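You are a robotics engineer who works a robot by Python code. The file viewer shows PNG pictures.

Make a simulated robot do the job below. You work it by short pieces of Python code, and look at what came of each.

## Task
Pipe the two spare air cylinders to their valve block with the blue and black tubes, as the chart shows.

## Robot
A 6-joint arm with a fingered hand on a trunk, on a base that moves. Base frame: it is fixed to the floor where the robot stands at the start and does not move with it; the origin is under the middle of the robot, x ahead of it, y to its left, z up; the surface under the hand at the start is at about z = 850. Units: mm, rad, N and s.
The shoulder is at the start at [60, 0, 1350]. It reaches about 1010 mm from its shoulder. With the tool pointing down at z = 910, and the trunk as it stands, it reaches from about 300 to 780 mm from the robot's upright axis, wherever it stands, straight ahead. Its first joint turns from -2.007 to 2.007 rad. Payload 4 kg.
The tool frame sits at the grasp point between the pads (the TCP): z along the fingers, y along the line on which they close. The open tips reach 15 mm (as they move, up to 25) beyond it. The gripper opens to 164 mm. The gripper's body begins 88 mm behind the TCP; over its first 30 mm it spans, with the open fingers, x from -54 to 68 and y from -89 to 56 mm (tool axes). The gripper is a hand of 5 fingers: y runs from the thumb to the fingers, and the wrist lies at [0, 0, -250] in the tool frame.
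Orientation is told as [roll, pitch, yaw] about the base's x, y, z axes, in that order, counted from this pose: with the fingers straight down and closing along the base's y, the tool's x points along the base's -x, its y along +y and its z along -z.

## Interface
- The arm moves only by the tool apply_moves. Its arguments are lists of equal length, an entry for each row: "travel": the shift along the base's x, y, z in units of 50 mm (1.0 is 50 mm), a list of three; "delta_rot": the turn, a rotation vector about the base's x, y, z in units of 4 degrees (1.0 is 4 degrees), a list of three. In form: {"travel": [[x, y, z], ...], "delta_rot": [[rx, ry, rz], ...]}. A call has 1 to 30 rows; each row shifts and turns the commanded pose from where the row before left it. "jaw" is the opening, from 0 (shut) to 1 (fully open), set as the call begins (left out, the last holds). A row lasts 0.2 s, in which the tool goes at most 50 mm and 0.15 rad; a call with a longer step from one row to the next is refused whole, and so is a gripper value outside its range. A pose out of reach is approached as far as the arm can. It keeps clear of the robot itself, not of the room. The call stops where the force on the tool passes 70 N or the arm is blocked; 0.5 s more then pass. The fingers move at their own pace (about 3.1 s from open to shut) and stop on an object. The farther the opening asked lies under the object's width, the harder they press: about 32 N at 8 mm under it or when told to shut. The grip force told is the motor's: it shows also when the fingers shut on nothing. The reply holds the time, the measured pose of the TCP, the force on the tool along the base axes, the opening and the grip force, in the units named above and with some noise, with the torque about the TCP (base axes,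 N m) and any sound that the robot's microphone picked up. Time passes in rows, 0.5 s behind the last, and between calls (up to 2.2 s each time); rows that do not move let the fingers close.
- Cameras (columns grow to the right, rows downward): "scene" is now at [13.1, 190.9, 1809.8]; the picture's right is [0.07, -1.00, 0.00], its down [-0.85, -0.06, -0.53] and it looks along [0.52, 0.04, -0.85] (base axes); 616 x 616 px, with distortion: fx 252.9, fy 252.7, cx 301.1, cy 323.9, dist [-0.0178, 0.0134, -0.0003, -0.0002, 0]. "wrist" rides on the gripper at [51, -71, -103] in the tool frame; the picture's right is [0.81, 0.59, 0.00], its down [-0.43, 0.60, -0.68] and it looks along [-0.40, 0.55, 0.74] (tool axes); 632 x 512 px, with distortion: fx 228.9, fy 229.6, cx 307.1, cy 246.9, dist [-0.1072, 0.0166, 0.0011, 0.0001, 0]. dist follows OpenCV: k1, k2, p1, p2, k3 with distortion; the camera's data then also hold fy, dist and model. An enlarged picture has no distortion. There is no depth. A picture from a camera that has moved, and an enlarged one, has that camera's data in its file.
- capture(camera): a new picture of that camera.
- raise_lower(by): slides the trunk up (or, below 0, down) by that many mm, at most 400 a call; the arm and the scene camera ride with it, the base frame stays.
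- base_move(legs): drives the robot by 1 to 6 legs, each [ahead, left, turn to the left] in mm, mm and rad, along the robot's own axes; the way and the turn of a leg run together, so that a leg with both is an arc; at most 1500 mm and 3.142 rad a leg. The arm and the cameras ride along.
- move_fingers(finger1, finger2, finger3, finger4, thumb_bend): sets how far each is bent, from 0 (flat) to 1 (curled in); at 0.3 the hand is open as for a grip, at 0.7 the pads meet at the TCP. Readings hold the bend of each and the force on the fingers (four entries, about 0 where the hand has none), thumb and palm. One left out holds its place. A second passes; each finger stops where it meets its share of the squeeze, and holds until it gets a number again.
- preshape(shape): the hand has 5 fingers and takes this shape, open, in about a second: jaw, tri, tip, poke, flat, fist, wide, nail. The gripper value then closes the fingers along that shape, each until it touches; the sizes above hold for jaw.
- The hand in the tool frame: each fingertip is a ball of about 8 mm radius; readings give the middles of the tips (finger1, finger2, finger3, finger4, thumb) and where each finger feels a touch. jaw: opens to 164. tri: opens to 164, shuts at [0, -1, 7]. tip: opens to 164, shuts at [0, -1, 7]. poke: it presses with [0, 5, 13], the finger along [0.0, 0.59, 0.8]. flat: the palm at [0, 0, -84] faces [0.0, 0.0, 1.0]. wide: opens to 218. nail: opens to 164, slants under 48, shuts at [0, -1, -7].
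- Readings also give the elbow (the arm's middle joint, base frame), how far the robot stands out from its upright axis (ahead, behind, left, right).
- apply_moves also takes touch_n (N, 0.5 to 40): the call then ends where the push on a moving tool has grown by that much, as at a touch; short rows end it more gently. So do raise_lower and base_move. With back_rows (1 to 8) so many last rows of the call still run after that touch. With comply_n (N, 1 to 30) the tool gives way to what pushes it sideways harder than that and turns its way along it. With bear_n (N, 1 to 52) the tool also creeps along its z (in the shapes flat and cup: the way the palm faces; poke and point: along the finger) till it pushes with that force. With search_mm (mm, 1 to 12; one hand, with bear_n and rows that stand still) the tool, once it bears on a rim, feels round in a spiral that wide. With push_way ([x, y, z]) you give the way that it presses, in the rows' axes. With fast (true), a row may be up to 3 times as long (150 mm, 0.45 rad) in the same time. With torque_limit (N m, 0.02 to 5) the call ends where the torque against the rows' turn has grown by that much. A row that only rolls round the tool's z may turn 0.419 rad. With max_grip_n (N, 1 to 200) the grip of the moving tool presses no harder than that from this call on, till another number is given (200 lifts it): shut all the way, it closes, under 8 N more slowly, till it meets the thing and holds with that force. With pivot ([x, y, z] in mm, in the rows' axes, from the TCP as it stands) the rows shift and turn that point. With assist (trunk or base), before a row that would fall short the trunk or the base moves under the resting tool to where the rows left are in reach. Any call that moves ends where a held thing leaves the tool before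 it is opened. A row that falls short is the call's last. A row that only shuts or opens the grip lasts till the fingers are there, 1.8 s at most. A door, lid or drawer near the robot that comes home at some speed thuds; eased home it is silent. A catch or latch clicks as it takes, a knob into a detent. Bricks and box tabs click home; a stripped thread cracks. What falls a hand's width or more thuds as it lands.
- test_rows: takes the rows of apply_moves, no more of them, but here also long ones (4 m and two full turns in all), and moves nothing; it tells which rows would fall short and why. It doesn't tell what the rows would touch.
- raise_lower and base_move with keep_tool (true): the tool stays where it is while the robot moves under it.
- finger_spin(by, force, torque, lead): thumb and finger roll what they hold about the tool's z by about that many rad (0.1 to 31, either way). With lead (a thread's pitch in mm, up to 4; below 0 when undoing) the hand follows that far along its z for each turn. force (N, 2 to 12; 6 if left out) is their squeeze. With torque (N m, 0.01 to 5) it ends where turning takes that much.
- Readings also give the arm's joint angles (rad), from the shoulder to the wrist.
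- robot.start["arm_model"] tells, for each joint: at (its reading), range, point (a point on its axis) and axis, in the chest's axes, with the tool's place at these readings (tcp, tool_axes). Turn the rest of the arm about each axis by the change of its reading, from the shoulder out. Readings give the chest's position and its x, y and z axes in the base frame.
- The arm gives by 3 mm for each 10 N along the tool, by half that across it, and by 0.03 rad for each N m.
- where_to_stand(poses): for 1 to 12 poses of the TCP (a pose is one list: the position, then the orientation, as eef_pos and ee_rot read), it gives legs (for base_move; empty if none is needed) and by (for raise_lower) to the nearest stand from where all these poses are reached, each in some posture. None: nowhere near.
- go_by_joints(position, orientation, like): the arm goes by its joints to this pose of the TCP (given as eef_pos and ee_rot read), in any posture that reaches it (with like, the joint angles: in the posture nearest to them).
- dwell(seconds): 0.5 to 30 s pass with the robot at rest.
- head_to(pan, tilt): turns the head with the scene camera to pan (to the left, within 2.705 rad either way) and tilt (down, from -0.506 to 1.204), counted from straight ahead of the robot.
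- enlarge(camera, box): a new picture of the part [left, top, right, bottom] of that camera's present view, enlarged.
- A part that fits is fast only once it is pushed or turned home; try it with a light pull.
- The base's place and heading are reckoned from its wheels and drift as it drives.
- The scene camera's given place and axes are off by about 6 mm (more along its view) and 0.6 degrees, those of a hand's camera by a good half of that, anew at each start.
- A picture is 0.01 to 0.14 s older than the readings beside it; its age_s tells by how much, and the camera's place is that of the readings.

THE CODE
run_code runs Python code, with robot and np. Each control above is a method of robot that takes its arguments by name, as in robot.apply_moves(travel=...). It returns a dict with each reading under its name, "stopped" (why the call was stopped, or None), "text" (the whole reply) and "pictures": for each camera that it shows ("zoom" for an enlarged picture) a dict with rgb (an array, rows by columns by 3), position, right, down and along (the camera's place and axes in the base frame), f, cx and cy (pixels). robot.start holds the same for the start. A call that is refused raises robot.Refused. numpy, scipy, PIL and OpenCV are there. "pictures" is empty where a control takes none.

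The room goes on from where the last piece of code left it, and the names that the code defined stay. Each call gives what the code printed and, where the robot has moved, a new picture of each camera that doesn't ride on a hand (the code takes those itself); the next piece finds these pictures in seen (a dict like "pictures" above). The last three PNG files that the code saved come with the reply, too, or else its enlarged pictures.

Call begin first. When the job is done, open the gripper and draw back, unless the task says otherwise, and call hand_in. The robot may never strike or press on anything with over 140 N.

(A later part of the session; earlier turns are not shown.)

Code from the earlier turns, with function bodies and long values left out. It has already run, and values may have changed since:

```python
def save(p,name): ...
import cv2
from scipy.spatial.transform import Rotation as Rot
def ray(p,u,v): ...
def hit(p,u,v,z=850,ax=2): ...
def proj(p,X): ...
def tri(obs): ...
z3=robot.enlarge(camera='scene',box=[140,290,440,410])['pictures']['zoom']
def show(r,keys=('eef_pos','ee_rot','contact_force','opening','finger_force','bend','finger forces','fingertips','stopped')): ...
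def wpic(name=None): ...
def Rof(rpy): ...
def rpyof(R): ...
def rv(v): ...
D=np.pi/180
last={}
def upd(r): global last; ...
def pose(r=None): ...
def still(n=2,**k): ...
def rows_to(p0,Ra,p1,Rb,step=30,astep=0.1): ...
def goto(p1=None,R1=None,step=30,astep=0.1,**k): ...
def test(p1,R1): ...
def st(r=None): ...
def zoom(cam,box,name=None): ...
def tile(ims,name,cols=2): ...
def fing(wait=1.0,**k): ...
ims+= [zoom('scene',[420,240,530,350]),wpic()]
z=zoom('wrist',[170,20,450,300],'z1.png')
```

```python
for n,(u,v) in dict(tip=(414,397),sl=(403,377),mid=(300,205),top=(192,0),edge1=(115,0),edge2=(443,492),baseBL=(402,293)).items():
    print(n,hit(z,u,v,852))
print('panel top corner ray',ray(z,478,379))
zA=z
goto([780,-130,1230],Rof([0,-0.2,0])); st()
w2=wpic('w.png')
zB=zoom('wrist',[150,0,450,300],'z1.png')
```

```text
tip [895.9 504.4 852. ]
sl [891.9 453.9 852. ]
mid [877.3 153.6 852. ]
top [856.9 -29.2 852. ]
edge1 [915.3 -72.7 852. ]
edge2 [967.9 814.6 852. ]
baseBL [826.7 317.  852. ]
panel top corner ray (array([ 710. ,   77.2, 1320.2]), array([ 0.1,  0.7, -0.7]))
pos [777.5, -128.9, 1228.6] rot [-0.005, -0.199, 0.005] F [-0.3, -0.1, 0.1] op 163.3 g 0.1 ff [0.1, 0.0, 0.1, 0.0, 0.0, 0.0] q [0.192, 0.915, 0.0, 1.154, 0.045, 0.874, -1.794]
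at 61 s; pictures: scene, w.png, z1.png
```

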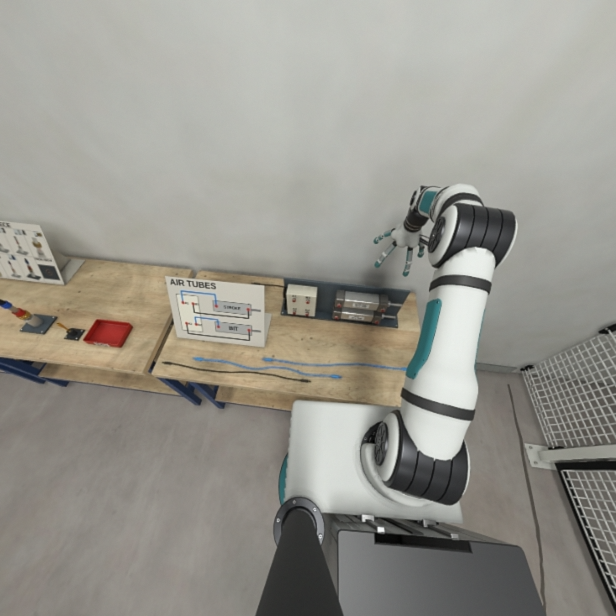

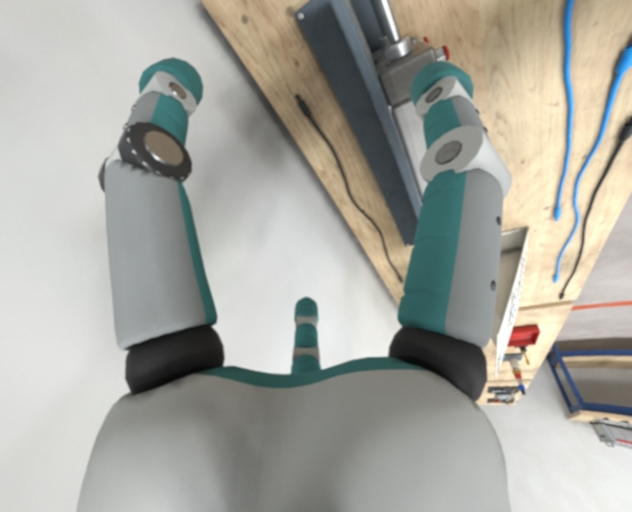

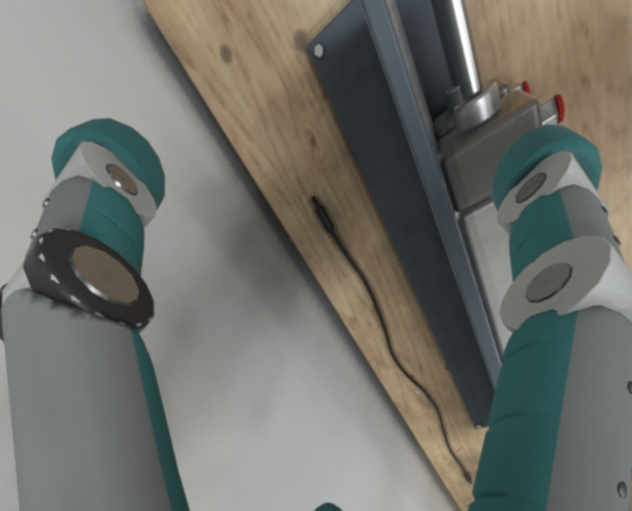

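```python
for n,(u,v) in dict(tip=(314,198),sl=(332,232),tipL=(470,481),edge1=(145,0),edge2=(465,510),baseBR=(307,45)).items():
    print(n,hit(zB,u,v,852))
goto([560,-30,1150],Rof([0,-0.2,0]))
Rv=rv([0,-0.6,0])@Rof([0,0,-0.9])
print(test([520,50,1050],Rv))
goto([520,50,1050],Rv); st()
w3=wpic('w.png')
```

```text
tip [ 857.7 -157.2  852. ]
sl [ 861.  -114.7  852. ]
tipL [896.3 496.3 852. ]
edge1 [ 894.  -368.4  852. ]
edge2 [953.  623.6 852. ]
baseBR [ 787.7 -257.   852. ]
would fall short: row 2, 3, 4 (row 2: the arm can't take that pose from this posture; short by 23.0 mm and 0.175 rad; another posture of the arm reaches the last pose; with assist the robot looks for a place from which the rows are in reach)
fingertips at the last pose, as now bent (base frame): [[462.0, 99.0, 1002.0], [544.0, 137.0, 1058.0], [598.0, 54.0, 1096.0], [550.0, -35.0, 1062.0], [465.0, -6.0, 1005.0]]
pos [548.7, -3.7, 1119.2] rot [0.13, -0.3, -0.299] F [-0.3, 0.1, -1.6] op 163.3 g 0.0 ff [0.1, 0.1, 0.1, 0.0, 0.0, 0.1] q [0.037, 0.588, 0.0, 2.194, 0.958, 0.059, -2.278]
at 64 s; pictures: scene, w.png
```

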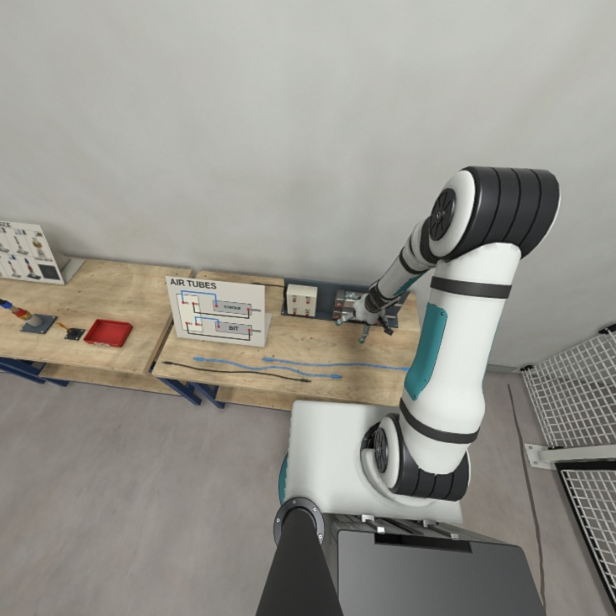

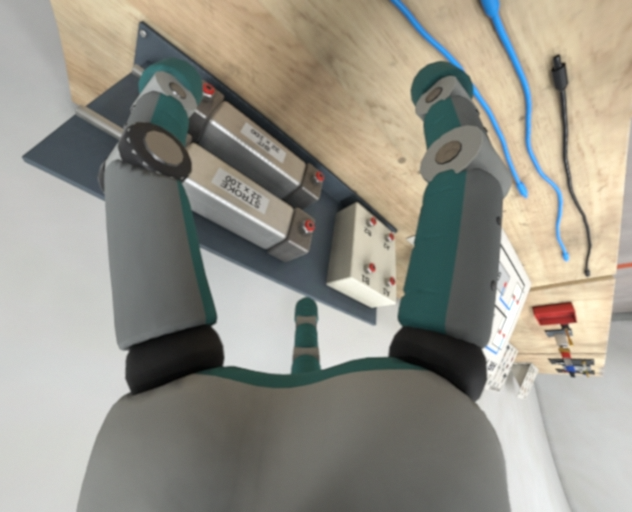

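```python
AM=robot.start['arm_model']
qa=np.array(AM['at']); PT=np.array(AM['point']); AX=np.array(AM['axis']); RG=np.array(AM['range'])
def fk(q,chest=None,links=False):
    Rm=np.eye(3); t=np.zeros(3); pts=[]
    for i in range(7):
        pts.append(Rm@PT[i]+t)
        if i==2: continue
        Ri=rv(AX[i]/np.linalg.norm(AX[i])*(q[i]-qa[i]))
        t=t+Rm@(PT[i]-Ri@PT[i]); Rm=Rm@Ri
    p=Rm@np.array(AM['tcp'])+t; Rt=Rm@np.array(AM['tool_axes']).T
    if chest is None: chest=(np.array(last['chest position']),np.array(last['chest axes']).T)
    c,Rc=chest
    if links: return Rc@p+c,Rc@Rt,[Rc@x+c for x in pts]
    return Rc@p+c,Rc@Rt
p,R=fk(last['joint angles']); print(p,rpyof(R)*1000,last['eef_pos'],last['ee_rot'])
from scipy.optimize import least_squares
idx=[0,1,3,4,5,6]
def ik(p,R,q0=None,chest=None):
    q0=np.array(q0 if q0 is not None else last['joint angles'],float)
    def f(x):
        q=q0.copy(); q[idx]=x; a,b=fk(q,chest)
        return np.r_[a-p,300*Rot.from_matrix(b@R.T).as_rotvec()]
    s=least_squares(f,np.clip(q0[idx],RG[idx,0]+1e-3,RG[idx,1]-1e-3),bounds=(RG[idx,0],RG[idx,1]))
    q=q0.copy(); q[idx]=s.x
    return np.round(q,2),round(float(np.linalg.norm(s.fun)),1)
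def chest_at(x,y,z,h=0): return (np.array([x,y,z],float),rv([0,0,h]))
z=zoom('wrist',[270,140,420,320],'z1.png'); zC=z
print(last['chest position'])
for cz in (1450,1350,1250,1150):
    print(cz,[ (list(a),b) for a,b in [ik(np.array([520,50,1050.]),Rv,[0,0.4,0,2,0,0.6,-2],chest_at(0,0,cz))]])
```

```text
[ 547.6   -5.9 1121.1] [ 128.8 -303.  -298.9] [548.7, -3.7, 1119.2] [0.13, -0.3, -0.299]
[2.3, 0.6, 1450.5]
1450 [([np.float64(-0.16), np.float64(0.83), np.float64(0.0), np.float64(2.32), np.float64(0.16), np.float64(-0.6), np.float64(-0.67)], 0.0)]
1350 [([np.float64(-0.16), np.float64(0.49), np.float64(0.0), np.float64(2.44), np.float64(0.23), np.float64(-0.39), np.float64(-0.76)], 0.0)]
1250 [([np.float64(-0.16), np.float64(0.16), np.float64(0.0), np.float64(2.48), np.float64(0.76), np.float64(-0.13), np.float64(-1.3)], 0.0)]
1150 [([np.float64(-0.16), np.float64(-0.1), np.float64(0.0), np.float64(2.43), np.float64(-0.38), np.float64(0.24), np.float64(-0.17)], 0.0)]
at 64 s; pictures: z1.png
```

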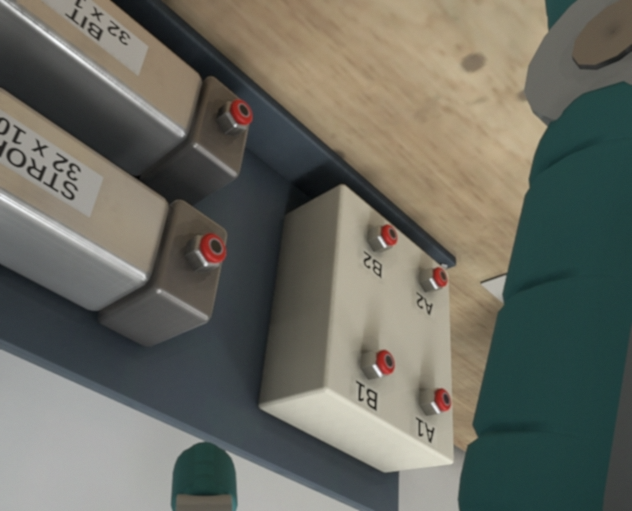

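```python
zC2=zoom('wrist',[130,40,330,240],'z2.png')
goto([560,-30,1150],Rof([0,-0.05,0])); goto([500,-300,1200],Rof([0,0,0])); st()
upd(robot.raise_lower(by=-100)); st()
sB=zoom('scene',[278,250,358,330],'z0.png')
sC=zoom('scene',[345,255,425,335],'z1.png')
```

```text
pos [499.6, -301.2, 1200.5] rot [0.007, -0.004, -0.001] F [0.0, -0.2, -0.1] op 163.3 g 0.1 ff [0.0, 0.1, 0.0, 0.0, 0.0, 0.0] q [0.606, 0.59, 0.0, 1.805, 0.012, 0.747, -2.182] 
pos [500.2, -299.9, 1101.1] rot [0.006, -0.005, -0.004] F [0.6, -0.2, 0.7] op 163.3 g 0.1 ff [0.0, 0.1, 0.0, 0.0, 0.0, 0.1] q [0.604, 0.59, 0.0, 1.803, 0.01, 0.749, -2.178]
at 70 s; pictures: scene, z2.png, z0.png, z1.png
```

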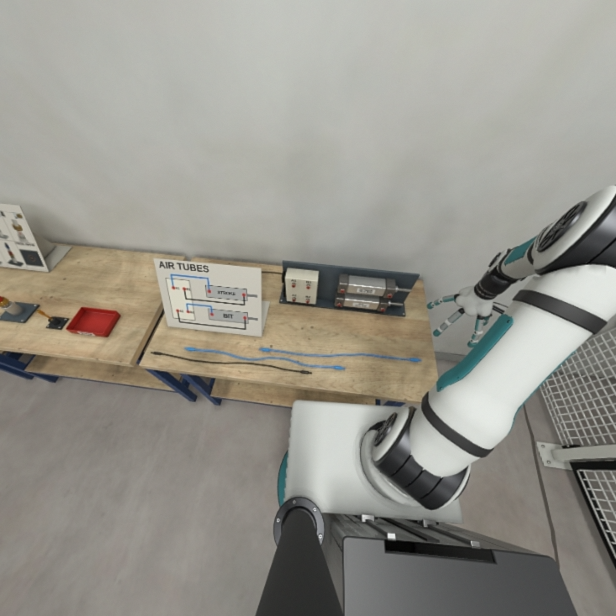

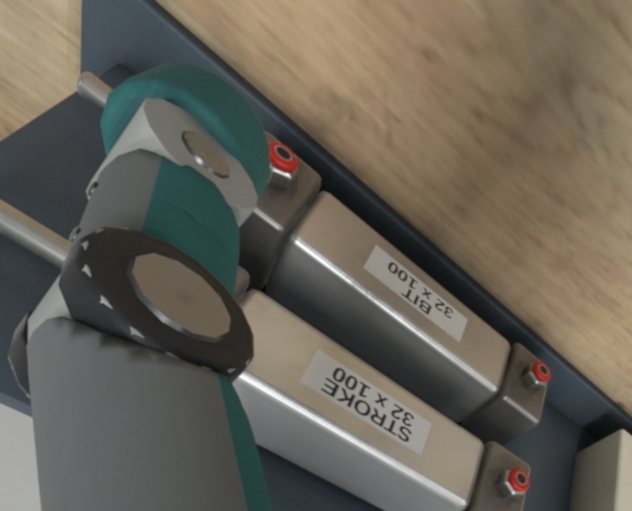

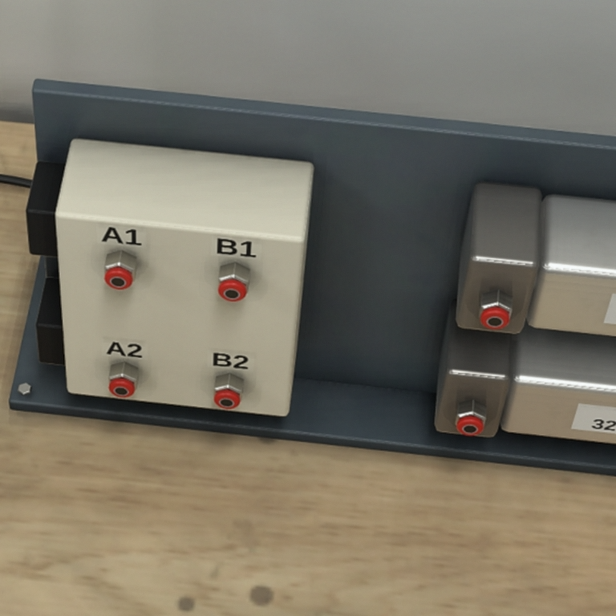

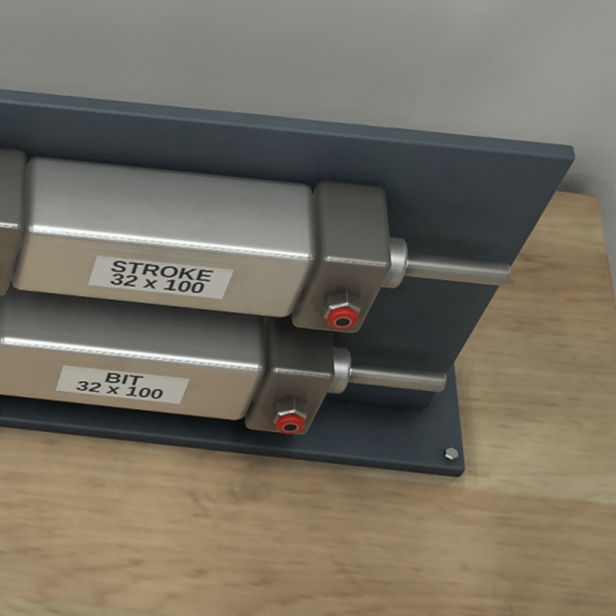

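```python
obs={'A1':[(sB,118,278),(zC,445,400)],'B1':[(sB,232,290),(zC,388,361)],'A2':[(sB,121,387),(zC,441,277)],'B2':[(sB,227,398),(zC,391,235)],
'SL':[(sB,495,320),(zC,215,248)],'BL':[(sB,470,425),(zC,242,111)],'BR':[(sC,290,426),(zC2,284,154)],
'blkTFR':[(sB,304,240),(zC,326,389)],'blkTBR':[(sB,313,164),(zC,260,405)],'blkBFR':[(sB,289,415),(zC,344,184)],'blkTFL':[(sB,56,215),(zC,453,463)],
'panelTL':[(sB,34,82),(zA,478,379)]}
P0={}
for k,o in obs.items():
    X,res=tri(o); P0[k]=X; print(k,X,res)
print(hit(sC,343,321,P0['SL'][2]))
```

```text
A1 [ 682.7  270.6 1011.9] [1.6 1.6]
B1 [ 679.7  209.8 1010.4] [1.9 1.9]
A2 [684.3 271.5 912.5] [2.4 2.4]
B2 [680.5 210.2 912.1] [2.8 2.8]
SL [ 673.9   70.1 1006.5] [0.7 0.7]
BL [677.   70.3 904.1] [3. 3.]
BR [ 718.2 -146.1  826.8] [3.2 3.2]
blkTFR [ 692.9  173.5 1039.6] [0.8 0.8]
blkTBR [ 748.5  170.6 1037.9] [0.5 0.5]
blkBFR [692.8 173.6 882.1] [3.1 3.1]
blkTFL [ 700.1  303.8 1040.7] [0.6 0.6]
panelTL [ 757.3  315.9 1071.9] [6.5 6.5]
[ 662.1 -119.3 1006.5]
at 70 s; pictures: none, as the robot has not moved
```

```python
P0['BR']=np.array([665,-118,904.]); P0['SR']=np.array([663,-119,1006.])
PORTS=['A1','B1','A2','B2','SL','BL','SR','BR']
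def safe_goto(p,R,**k):
    t=test(p,R)
    if not t.startswith('every row'):
        print('NOT MOVED:',t); return None
    return goto(p,R,**k)
def mpose(n=3):
    ps=[];Rs=[]
    for i in range(n):
        r=upd(robot.dwell(seconds=0.5)); p,R=pose(r); ps.append(p); Rs.append(R)
    return np.mean(ps,0),Rot.from_matrix(np.array(Rs)).mean().as_matrix()
def zat(cam,X,half=45,ref=None,name=None):
    ref=ref or robot.capture(camera=cam)['pictures'][cam]
    u,v=proj(ref,X); H,W=ref['rgb'].shape[:2]
    hv=half*H/W
    u=np.clip(u,half,W-half); v=np.clip(v,hv,H-hv)
    return zoom(cam,[u-half,v-hv,u+half,v+hv],name)
safe_goto([540,235,1040],Rof([0,0,-54*D])); st()
for i in range(4): r=upd(robot.dwell(seconds=0.5)); print(r['eef_pos'],r['ee_rot'])
w=wpic('w.png')
zs=[zat('wrist',P0[k],25,w) for k in ('A1','B1','A2','B2')]
tile(zs,'a.png'); print([(z['f'],z['position']) for z in zs])
```

```text
pos [540.5, 234.5, 1037.9] rot [0.001, 0.0, -0.944] F [0.8, 0.4, 0.4] op 163.3 g 0.0 ff [0.0, 0.1, 0.0, 0.1, 0.0, 0.0] q [-0.45, 0.71, 0.0, 1.796, 0.002, 0.632, -0.178] 
[540.5, 234.5, 1037.9] [0.001, 0.0, -0.944]
[540.5, 234.5, 1037.9] [0.001, 0.0, -0.944]
[540.5, 234.5, 1037.9] [0.001, 0.0, -0.944]
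[540.5, 234.5, 1037.9] [0.001, 0.0, -0.944]
[(2733.3, array([ 452.6,  233.6, 1142.4])), (2818.5, array([ 452.6,  233.6, 1142.4])), (2874.4, array([ 452.6,  233.6, 1142.4])), (2880.1, array([ 452.6,  233.6, 1142.4]))]
at 77 s; pictures: scene, w.png, a.png
```

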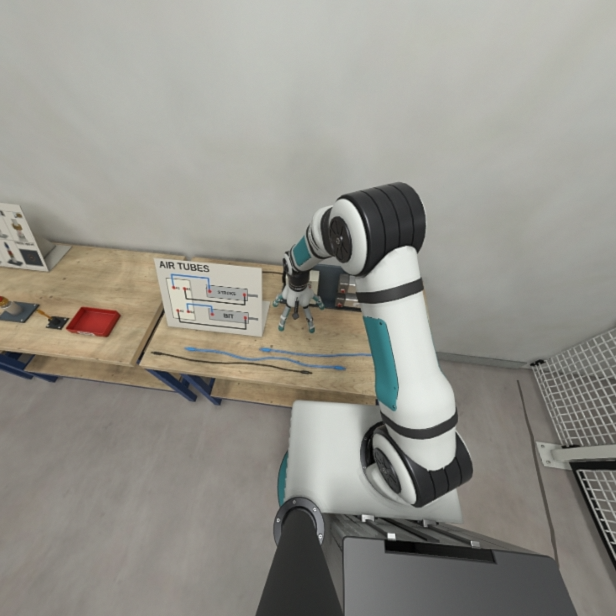

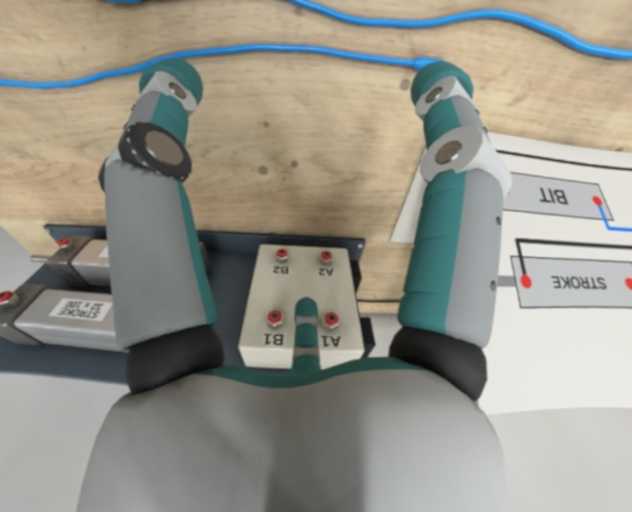

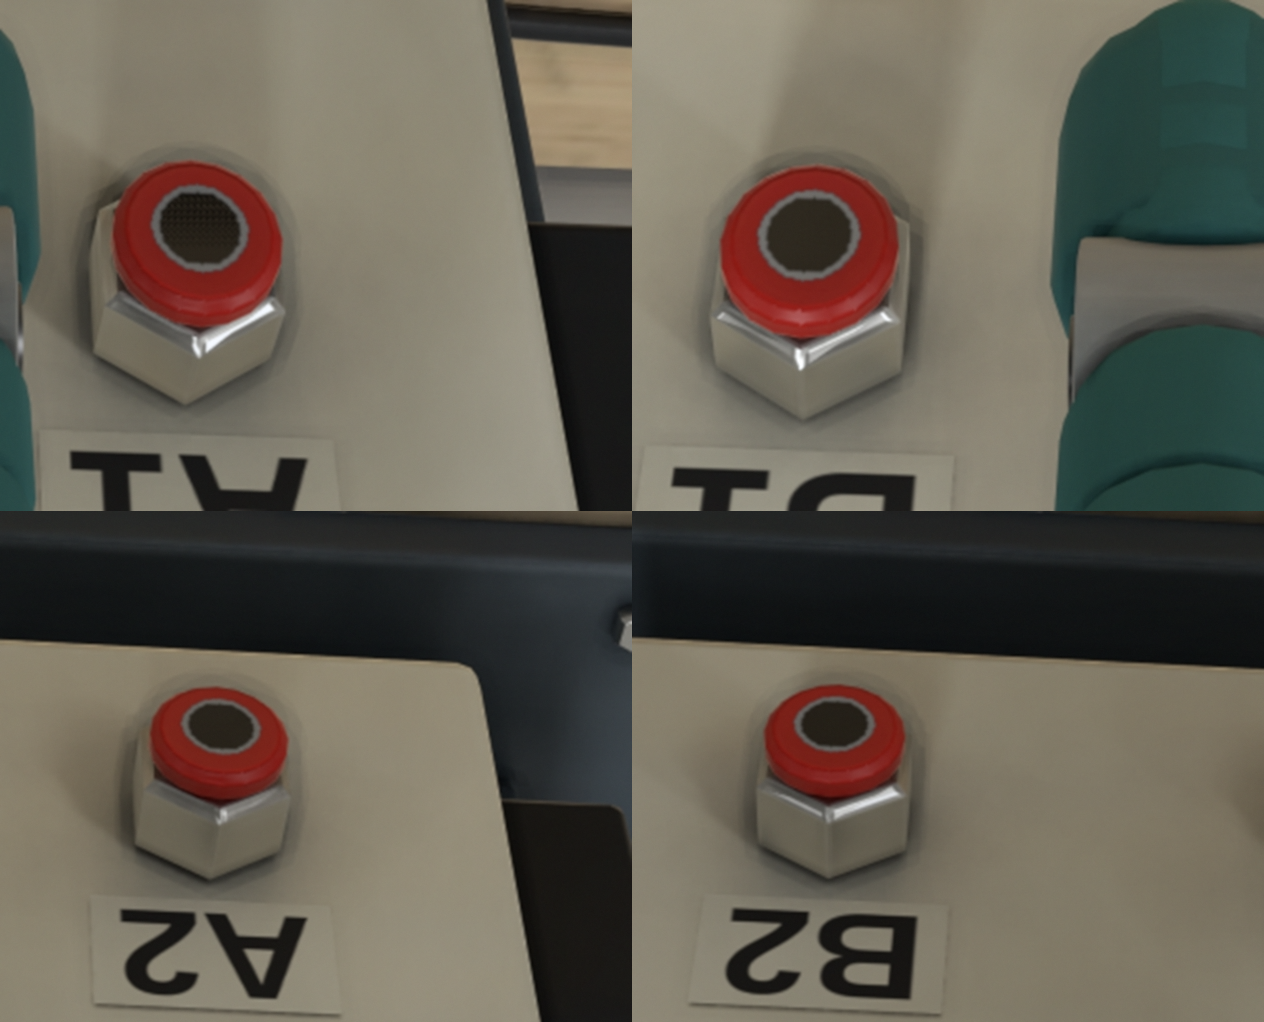

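```python
from scipy import ndimage as ndi
def det_hole(z,near=None):
    im=np.asarray(z['rgb']).astype(float)
    red=(im[...,0]>1.7*im[...,1]+10)&(im[...,0]>1.7*im[...,2]+10)&(im[...,0]>55)
    red=ndi.binary_opening(red,iterations=1)
    holes=ndi.binary_fill_holes(red)&~red
    lab,n=ndi.label(holes); best=None
    for i in range(1,n+1):
        m=lab==i; a=m.sum()
        if a<250: continue
        cs,_=cv2.findContours(m.astype(np.uint8),cv2.RETR_EXTERNAL,cv2.CHAIN_APPROX_NONE)
        (cx,cy),(a1,a2),an=cv2.fitEllipse(cs[0])
        if abs(np.pi*(a1+1)*(a2+1)/4/a-1)>0.12: continue
        yy,xx=np.nonzero(m); c=np.array([xx.mean(),yy.mean()])
        d=np.linalg.norm(c-(near if near is not None else np.array(im.shape[1::-1])/2))
        if best is None or d<best[0]: best=(d,c,max(a1,a2)+1)
    return None if best is None else best[1:]
def meta(p): return {k:v for k,v in p.items() if k!='rgb'}
OBS=[]
def survey(keys=PORTS,cam='wrist',half=25,store=None):
    store=OBS if store is None else store
    w=robot.capture(camera=cam)['pictures'][cam]; got=[]
    H,W=w['rgb'].shape[:2]
    for k in keys:
        X=P0[k]
        if (X-w['position'])@w['along']<30: continue
        u,v=proj(w,X)
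        if not(20<u<W-20 and 20<v<H-20): continue
        pat=np.asarray(w['rgb']).astype(float)[max(0,int(v)-14):int(v)+14,max(0,int(u)-14):int(u)+14]
        if ((pat[...,0]>1.25*pat[...,1]+10)).sum()<3: continue
        z=zat(cam,X,half,w); d=det_hole(z,proj(z,X))
        if d is None: continue
        store.append(dict(k=k,cam=cam,p=meta(z),uv=d[0],dia=d[1],vid=last['clock'])); got.append(k)
    return got
print(survey())
views=[([560,235,960],[0,0,-54]),([560,130,980],[0,0,-20]),([560,330,1000],[0,0,-90]),([590,200,1060],[0,0,-50]),
       ([560,100,1040],[0,0,-54]),([570,20,970],[0,0,-30])]
for p,a in views:
    if safe_goto(p,Rof(np.array(a)*D)) is None: continue
    still(2); print(p,a,last['contact_force'],survey())
w=wpic('w.png')
```

```text
['A1', 'B1', 'A2', 'B2', 'BR']
[560, 235, 960] [0, 0, -54] [0.4, -0.9, -0.2] ['A2', 'B2']
[560, 130, 980] [0, 0, -20] [0.1, -0.2, -0.1] ['A2', 'B2']
[560, 330, 1000] [0, 0, -90] [-0.5, -1.3, -0.5] ['B1', 'A2', 'B2']
[590, 200, 1060] [0, 0, -50] [-3.9, 3.4, 0.2] ['A1', 'B1', 'A2', 'B2']
[560, 100, 1040] [0, 0, -54] [0.3, -0.3, -0.7] ['B2', 'SL', 'BL', 'SR']
[570, 20, 970] [0, 0, -30] [0.6, 0.3, -1.1] ['BL']
at 91 s; pictures: scene, w.png
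```

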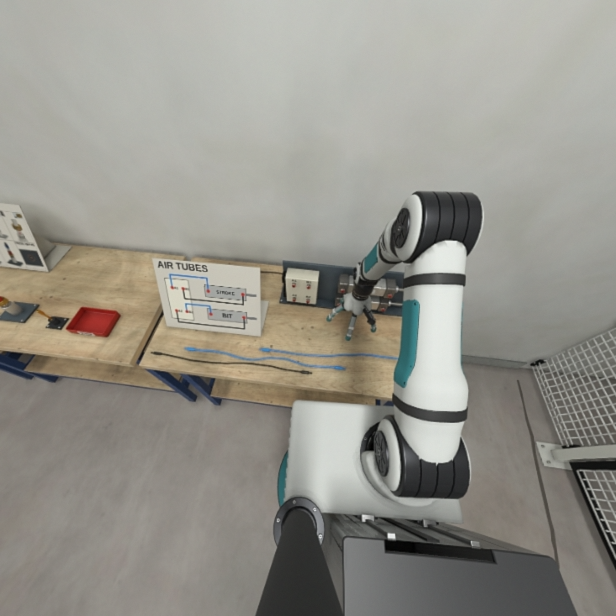

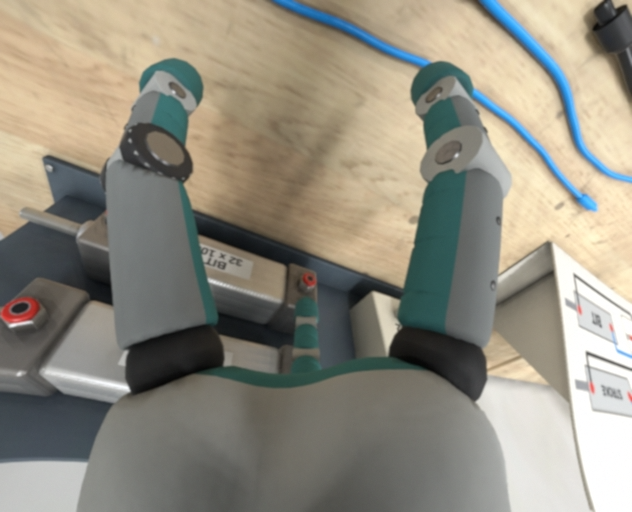

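```python
z4=zoom('scene',[140,290,440,410])
tile([z3,z4],'a.png')
print(z3['position'],z4['position'],z3['along'],z4['along'])
print(last['robot x, y, heading'])
```

```text
[  13.1  190.9 1809.8] [  14.8  192.3 1809.9] [ 0.5  0.  -0.9] [ 0.5  0.  -0.9]
[-2.9, -1.9, 0.005]
at 91 s; pictures: a.png
```

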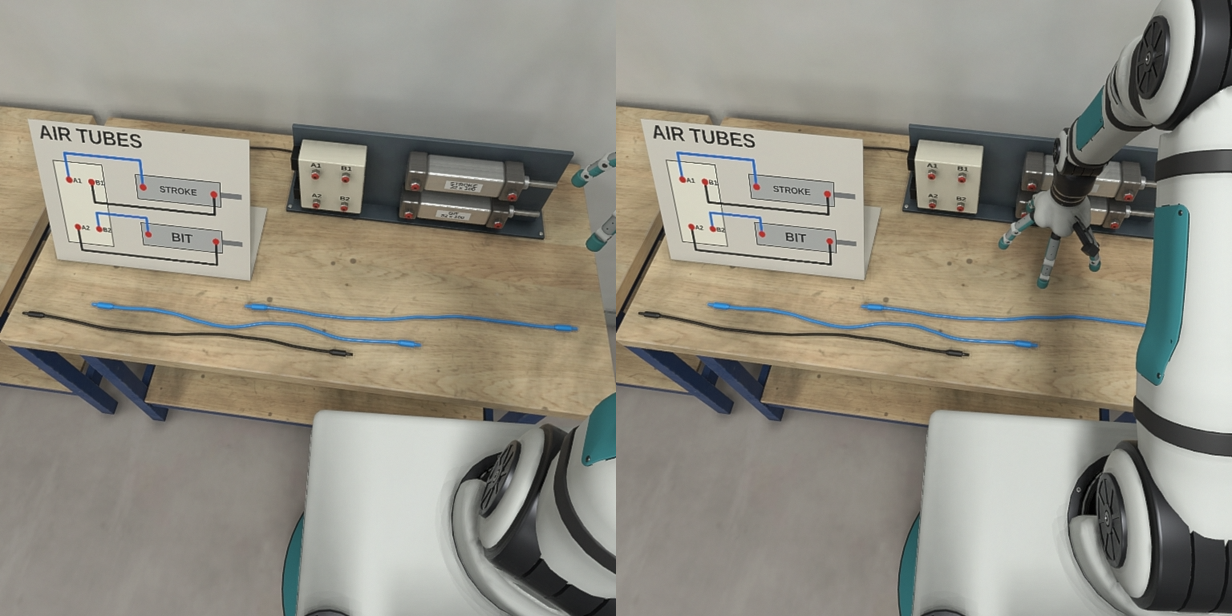

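```python
CAL={'wrist':np.zeros(6),'scene':np.zeros(6)}
def corr(p,cam,cal=None):
    d=CAL[cam] if cal is None else cal
    Rc=np.array([p['right'],p['down'],p['along']],float).T
    U,_,Vt=np.linalg.svd(Rc); Rc=U@Vt
    q=dict(p); q['position']=np.array(p['position'])+Rc@d[:3]; Rn=Rc@rv(d[3:])
    q['right'],q['down'],q['along']=Rn.T
    return q
def bundle(OBS,verbose=True):
    ks=[k for k in P0 if sum(o['k']==k for o in OBS)>=2]
    oo=[o for o in OBS if o['k'] in ks]
    def f(x):
        cal={'wrist':x[:6],'scene':x[6:12]}; X=dict(zip(ks,x[12:].reshape(-1,3))); r=[]
        for o in oo:
            p=corr(o['p'],o['cam'],cal[o['cam']]); dep=(X[o['k']]-p['position'])@p['along']
            r+=list((proj(p,X[o['k']])-o['uv'])*dep/p['f']/(0.6 if o['cam']=='wrist' else 1.0))
        r+=list(x[:3]/2.5)+list(x[3:6]/0.005)+list(x[6:9]/5)+list(x[9:12]/0.008)
        return np.array(r)
    x0=np.r_[CAL['wrist'],CAL['scene'],np.array([P0[k] for k in ks]).ravel()]
    s=least_squares(f,x0,loss='soft_l1',f_scale=2,x_scale=np.r_[[1,1,1,.003,.003,.003]*2,np.ones(3*len(ks))])
    C=np.linalg.inv(s.jac.T@s.jac); sd=np.sqrt(np.diag(C))
    CAL['wrist']=s.x[:6]; CAL['scene']=s.x[6:12]
    for i,k in enumerate(ks):
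        P0[k]=s.x[12+3*i:15+3*i]
        if verbose: print(k,P0[k],'sd',sd[12+3*i:15+3*i],sum(o['k']==k for o in oo))
    if verbose:
        for c,a in (('wrist',0),('scene',6)): print(c,s.x[a:a+3],s.x[a+3:a+6]*1000,'sd',sd[a:a+3],sd[a+3:a+6]*1000)
        print('res',np.round(s.fun[:2*len(oo)],1))
    return s
for z in (sB,sC):
    for k in PORTS:
        uv=proj(z,P0[k]); 
        if 0<uv[0]<616 and 0<uv[1]<616:
            im=z['rgb']; u,v=int(uv[0]),int(uv[1])
            big=dict(rgb=cv2.resize(np.asarray(im)[max(v-30,0):v+30,u-30:u+30],None,fx=4,fy=4,interpolation=cv2.INTER_CUBIC))
            d=det_hole(big)
            if d: OBS.append(dict(k=k,cam='scene',p=meta(z),uv=(d[0]+0.5)/4-0.5+[u-30,max(v-30,0)],dia=d[1]/4,vid=0)); print(k,OBS[-1]['uv'])
s=bundle(OBS)
print([round(o['dia']*((P0[o['k']]-o['p']['position'])@o['p']['along'])/o['p']['f'],1) for o in OBS])
```

```text
A1 [117.5 281.7]
B1 [231.3 293.7]
SL [494.4 321.5]
BL [469.5 428.8]
SR [342.2 321.9]
BR [289.9 427.3]
A1 [ 672.1  260.2 1020.2] sd [2.4 1.  3.3] 3
B1 [ 667.7  200.4 1020.6] sd [1.  0.9 2.8] 4
A2 [672.1 260.1 925.2] sd [0.7 0.9 2.9] 5
B2 [667.9 200.5 925.3] sd [0.7 0.9 2.9] 6
SL [ 661.8   63.9 1017.2] sd [3.8 1.2 4.1] 2
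BL [662.3  63.9 921.2] sd [1.4 1.  3.1] 3
BR [ 647.5 -121.3  924.7] sd [2.3 2.4 3.7] 2
SR [ 648.6 -122.3 1018.2] sd [2.3 2.4 3.4] 2
wrist [-0.1  2.4  1.4] [-6.6  1.8 -4.5] sd [1.2 2.1 2.1] [4.4 3.9 3. ]
scene [2.6 0.7 2.1] [-1.9  5.7  1.5] sd [4.4 4.2 4.3] [4.2 4.3 3.9]
res [ 0.9  0.6  0.5  0.8  0.5  0.4  0.6  0.3 -0.  -0.1 -1.4  0.3 -1.3  0.1  0.9  0.6  1.3  0.5  0.1  0.   0.6 -1.1  0.4 -1.2 -0.6 -0.6 -0.4 -0.8 -1.1
 -0.4 -0.3 -1.  -0.8  1.6 -0.2 -0.  -0.3  0.9  0.   0.1  0.5 -0.8  0.3  0.   0.2  0.1 -0.4 -0.1 -0.1 -0.   0.   0.1 -0.  -0.1]
[np.float64(8.7), np.float64(8.6), np.float64(8.6), np.float64(8.6), np.float64(12.3), np.float64(8.6), np.float64(8.6), np.float64(8.8), np.float64(8.5), np.float64(9.5), np.float64(8.5), np.float64(8.7), np.float64(8.8), np.float64(8.6), np.float64(8.6), np.float64(8.6), np.float64(8.9), np.float64(8.8), np.float64(8.8), np.float64(11.9), np.float64(8.7), np.float64(8.6), np.float64(8.6), np.float64(8.7), np.float64(8.6), np.float64(9.1), np.float64(8.9)]
at 91 s; pictures: none, as the robot has not moved
```

```python
safe_goto([480,0,1080],Rof([0,0,-54*D])); st()
FI={}
for b in (0.3,0.6,0.67,1.0):
    fing(finger4=b,wait=1.5); z=zoom('wrist',[130,130,400,400]); FI[b]=(z,pose(),last['fingertips'][3])
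tile([FI[b][0] for b in FI],'a.png')
```

```text
pos [479.9, -0.1, 1078.4] rot [-0.005, 0.0, -0.94] F [0.7, -0.4, -1.0] op 163.3 g 0.0 ff [0.0, 0.1, 0.0, 0.1, 0.0, 0.1] q [0.002, 0.415, 0.0, 2.189, -0.005, 0.541, -0.628] 
{'finger4': 0.3} -> [0.3, 0.3, 0.3, 0.3, 0.29] [[84.9, -28.1, 6.8], [52.3, 72.9, 5.8], [-53.0, 71.8, 6.3], [-85.6, -28.2, 6.5], [0.2, -90.1, 6.1]] [0.0, 0.1, 0.0, 0.0, 0.1, 0.0] 90.7 
{'finger4': 0.6} -> [0.3, 0.3, 0.3, 0.6, 0.32] [[84.9, -28.1, 6.8], [52.3, 72.9, 5.8], [-53.0, 71.8, 6.3], [-27.2, -8.7, 7.3], [0.2, -90.1, 6.1]] [0.0, 0.0, 0.1, 0.1, 0.0, 0.0] 90.7 
{'finger4': 0.67} -> [0.3, 0.3, 0.3, 0.67, 0.32] [[84.9, -28.1, 6.8], [52.3, 72.9, 5.8], [-53.0, 71.8, 6.3], [-13.4, -3.4, 5.9], [0.2, -90.1, 6.1]] [0.1, 0.0, 0.0, 0.1, 0.1, 0.0] 90.7 
{'finger4': 1.0} -> [0.3, 0.3, 0.3, 1.0, 0.33] [[84.9, -28.1, 6.8], [52.3, 72.9, 5.8], [-53.0, 71.8, 6.3], [20.0, 7.0, -47.4], [0.2, -90.1, 6.1]] [0.0, 0.0, 0.0, 0.1, 0.0, 0.0] 90.7
at 104 s; pictures: scene, a.png
```

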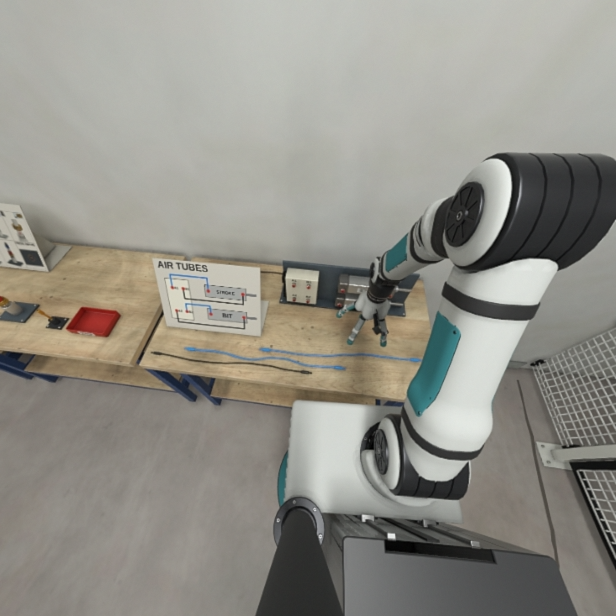

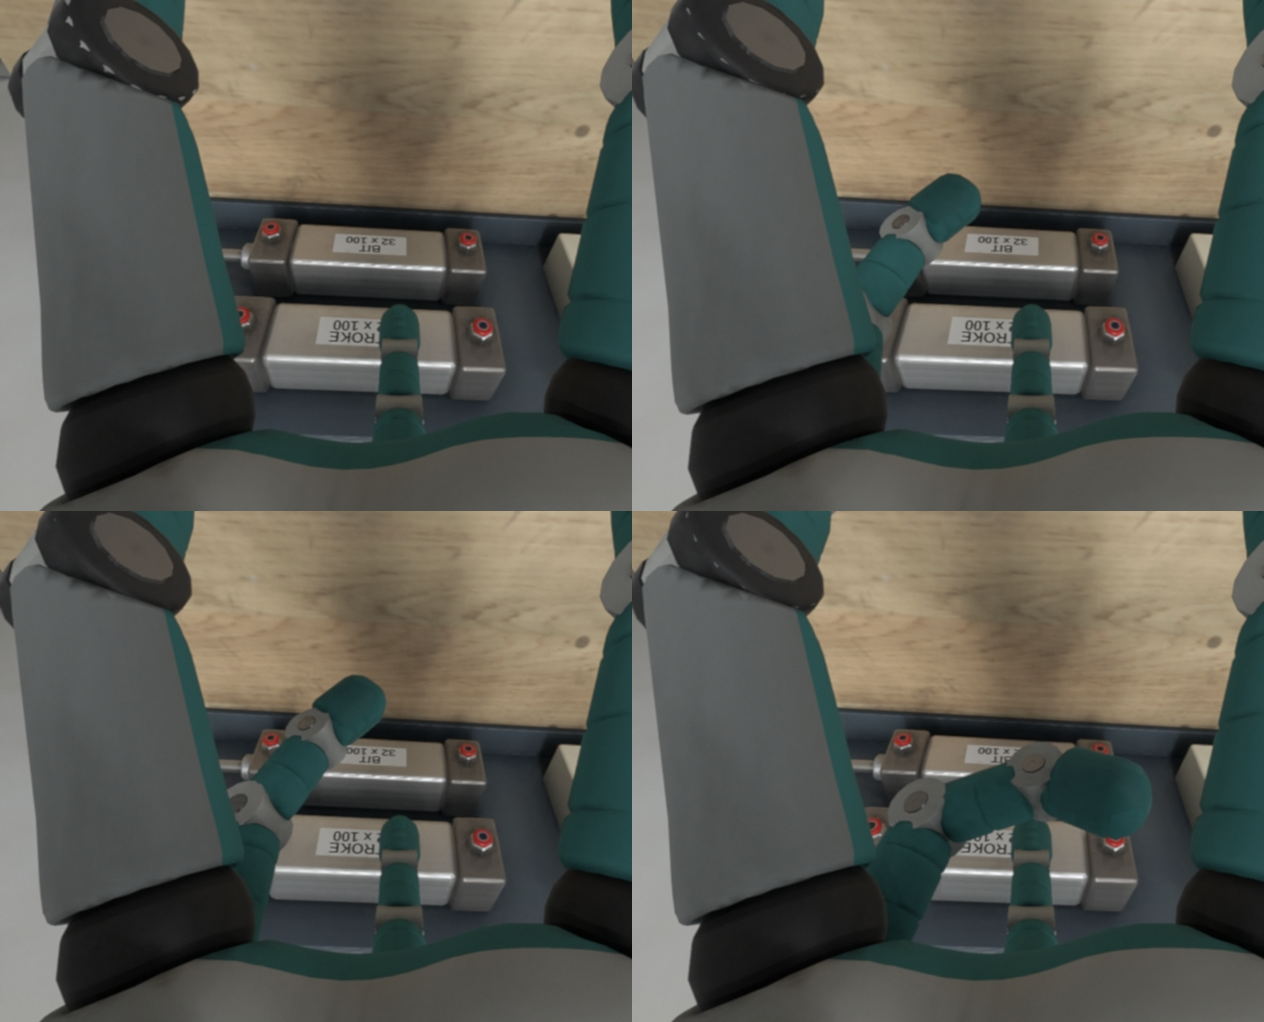

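```python
AZ={1:-18*D,2:54*D,3:126*D,4:198*D,5:270*D}
def er(i): return np.array([np.cos(AZ[i]),np.sin(AZ[i]),0])
def tool_ray(z,ps,u,v,cam='wrist'):
    o,d=ray(corr(z,cam),u,v); p,R=ps
    return R.T@(o-p),R.T@d
def fpt(b,u,v,off):
    z,ps,_=FI[b]; o,d=tool_ray(z,ps,u,v)
    n=np.cross([0,0,1],er(4)); n=n*np.sign(n@o)
    X=o+d*(off-o@n)/(d@n); return np.array([X@er(4),X[2]])
print('0.6 DIP',fpt(0.6,902-632,221,8.5),'tip',fpt(0.6,952-632,200,0))
print('0.67 PIP',fpt(0.67,239,803-511,9.5),'DIP',fpt(0.67,307,722-511,8.5),'tip',fpt(0.67,357,702-511,0))
print('1.0 PIP',fpt(1.0,916-632,803-511,9.5),'DIP',fpt(1.0,1034-632,763-511,8.5),'tip',fpt(1.0,1110-632,796-511,0))
print(survey())
print(tool_ray(FI[1.0][0],FI[1.0][1],0,0)[0])
```

```text
0.6 DIP [44.1 -9.6] tip [32.6  6.7]
0.67 PIP [ 45.  -39.1] DIP [30.5 -9.2] tip [17.7  6.5]
1.0 PIP [ 30.1 -42.4] DIP [ -2.3 -36.1] tip [-19.4 -44.5]
['BR']
[  48.6  -68.5 -104.1]
at 104 s; pictures: 174_zoom.png, 175_zoom.png, 176_zoom.png
```

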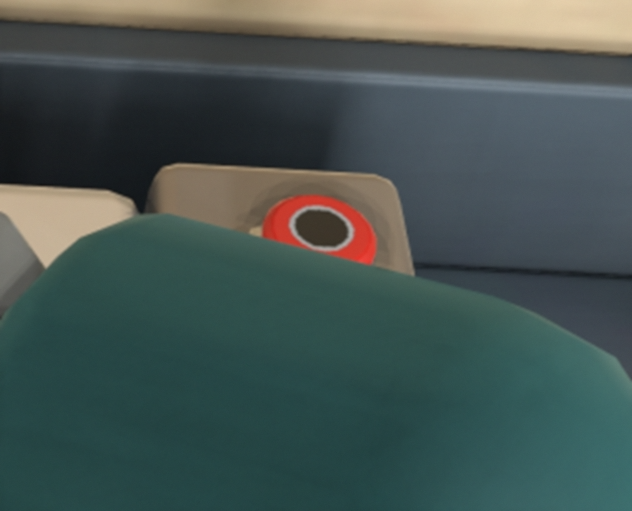

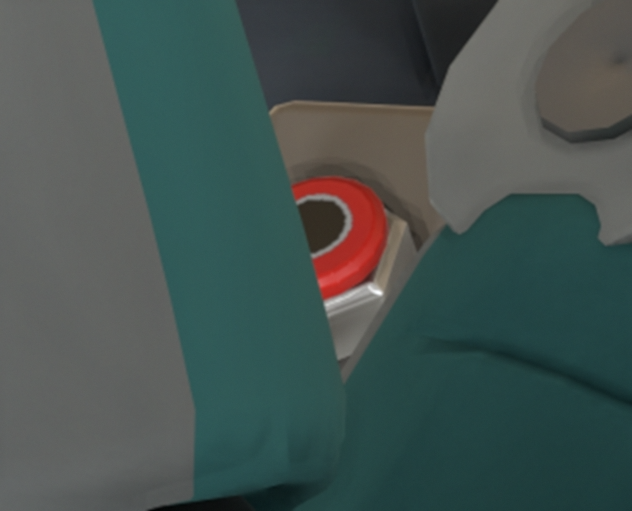

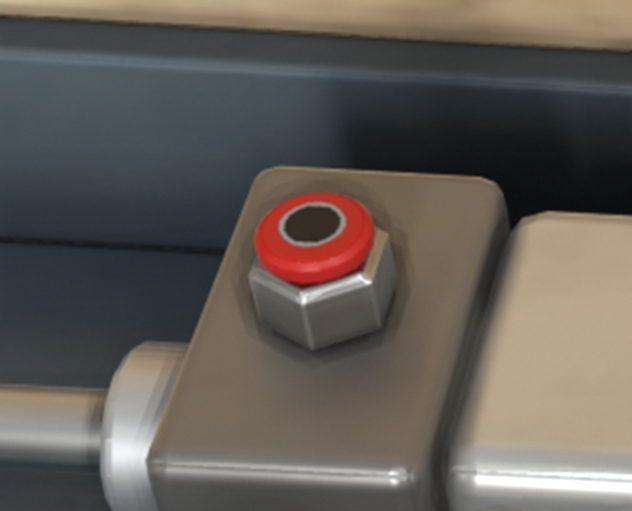

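```python
BT=np.array([[0,118,-10],[0.08,114.5,-7],[0.3,89.5,6.7],[0.5,49.2,7],[0.7,8,7],[0.8,-9,-8.6],[0.9,-17.7,-27.3],[1.0,-21,-47]])
_fc={}
def fchain(b):
    b=round(b,3)
    if b in _fc: return _fc[b]
    T=np.array([np.interp(b,BT[:,0],BT[:,1]),np.interp(b,BT[:,0],BT[:,2])])
    def ch(x):
        P=[np.array([47,-89.])]
        for L,a in zip((50,33,23),(x[0],x[0]-x[1],x[0]-1.72*x[1])): P.append(P[-1]+L*np.array([np.sin(a),np.cos(a)]))
        return np.array(P)
    s=least_squares(lambda x:ch(x)[-1]-T,[0.3,0.5],bounds=([-1,0],[1.5,2])); _fc[b]=ch(s.x); return _fc[b]
CAMF=np.array([np.cos(-54*D),np.sin(-54*D),0])
def hand_spheres(bends):
    S=[];N=[]
    for i in range(1,6):
        P=fchain(bends[i-1])
        for j,(ra,rb) in enumerate(((12,10.5),(10.5,9),(9,8))):
            for t in np.linspace(0,1,6 if j==0 else 4):
                q=P[j]*(1-t)+P[j+1]*t; S.append(np.r_[er(i)*q[0]+[0,0,q[1]],ra*(1-t)+rb*t]); N.append(f'f{i}.{j}')
    for zz in (-100,-122):
        for a in np.arange(0,360,24)*D: S.append([44*np.cos(a),44*np.sin(a),zz,15]); N.append('body')
    for zz in range(-150,-270,-20): S.append([0,0,zz,45]); N.append('wrist')
    for r_,zz,ra in ((95,-112,18),(112,-122,18),(75,-135,14),(100,-140,14)): S.append(np.r_[CAMF*r_+[0,0,zz],ra]); N.append('cam')
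    return np.array(S),N
ZT=850.
def setenv():
    global PSI,EA,EL,BOX
    v=(P0['A1']+P0['A2']-P0['B1']-P0['B2'])+(P0['SL']+P0['BL']-P0['SR']-P0['BR'])
    PSI=np.arctan2(v[1],v[0])-np.pi/2; EA=np.array([np.cos(PSI),np.sin(PSI),0]); EL=np.array([-EA[1],EA[0],0])
    Rp=np.array([EA,EL,[0,0,1]]).T; BOX={}
    def bx(n,o,lo,hi,R=Rp): BOX[n]=(np.array(o,float)+R@((np.array(lo)+hi)/2),R,(np.array(hi)-lo)/2.)
    bx('block',P0['B2'],[14,-36,-32],[72,97,127])
    bx('cyl',P0['BR'],[14,-22,-30],[72,208,126])
    bx('rods',P0['BR'],[35,-110,-10],[55,0,105])
    bx('panel',P0['B2'],[70,-445,-75],[82,125,162])
    bx('pbase',P0['B2'],[25,-445,-80],[150,125,-62])
    for k in PORTS: bx('fit'+k,P0[k],[0,-9,-9],[15,9,9])
    bx('table',[0,0,ZT],[290,-330,-40],[950,900,0],rv([0,0,-3.3*D]))
    bx('wall',[0,0,0],[935,-3000,0],[1100,3000,2500],rv([0,0,-3.3*D]))
    Rc=rv([0,0,-2.9*D])
    bx('chartbase',[526,402,ZT],[0,0,0],[195,428,6],Rc)
    bx('chart',[526,402,ZT],[-3,0,0],[5,428,300],Rc@rv([0,14*D,0]))
setenv()
def clear(p,R,bends=None,skip=(),top=3):
    S,N=hand_spheres(bends if bends is not None else last['bend']); W=S[:,:3]@R.T+p; out=[]
    for n,(c,Rb,h) in BOX.items():
        if n in skip: continue
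        q=np.abs((W-c)@Rb)-h; d=np.linalg.norm(np.maximum(q,0),axis=1)+np.minimum(q.max(1),0)-S[:,3]
        i=d.argmin(); out.append((round(float(d[i]),1),n,N[i]))
    return sorted(out)[:top]
def overlay(z,cam,boxes=True,hand=True):
    im=np.ascontiguousarray(z['rgb']).astype(np.uint8).copy(); p=corr(z,cam)
    if boxes:
      for n,(c,Rb,h) in BOX.items():
        if n in('wall',): continue
        C=[c+Rb@(h*np.array(s)) for s in [(a,b,e) for a in(-1,1) for b in(-1,1) for e in(-1,1)]]
        for i in range(8):
            for j in (1,2,4):
                if not i&j: cv2.line(im,tuple(int(x) for x in proj(p,C[i])),tuple(int(x) for x in proj(p,C[i|j])),(255,255,0),1)
    if hand:
        S,N=hand_spheres(last['bend']); pp,R=pose()
        for s in S:
            X=R@s[:3]+pp; cv2.circle(im,tuple(int(x) for x in proj(p,X)),int(s[3]*p['f']/((X-p['position'])@p['along'])),(255,0,255),1)
    return im
print(PSI/D,hit(z4,246,139,402,1),hit(z4,24,120,826,1))
za=zoom('scene',[140,220,440,420]); zb=zoom('scene',[320,260,420,360])
tile([overlay(za,'scene',hand=False),overlay(zb,'scene',boxes=False)],'a.png')
```

```text
-4.263459339872562 [ 701.7  402.  1090.3] [ 704.1  826.  1107. ]
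at 104 s; pictures: a.png
```

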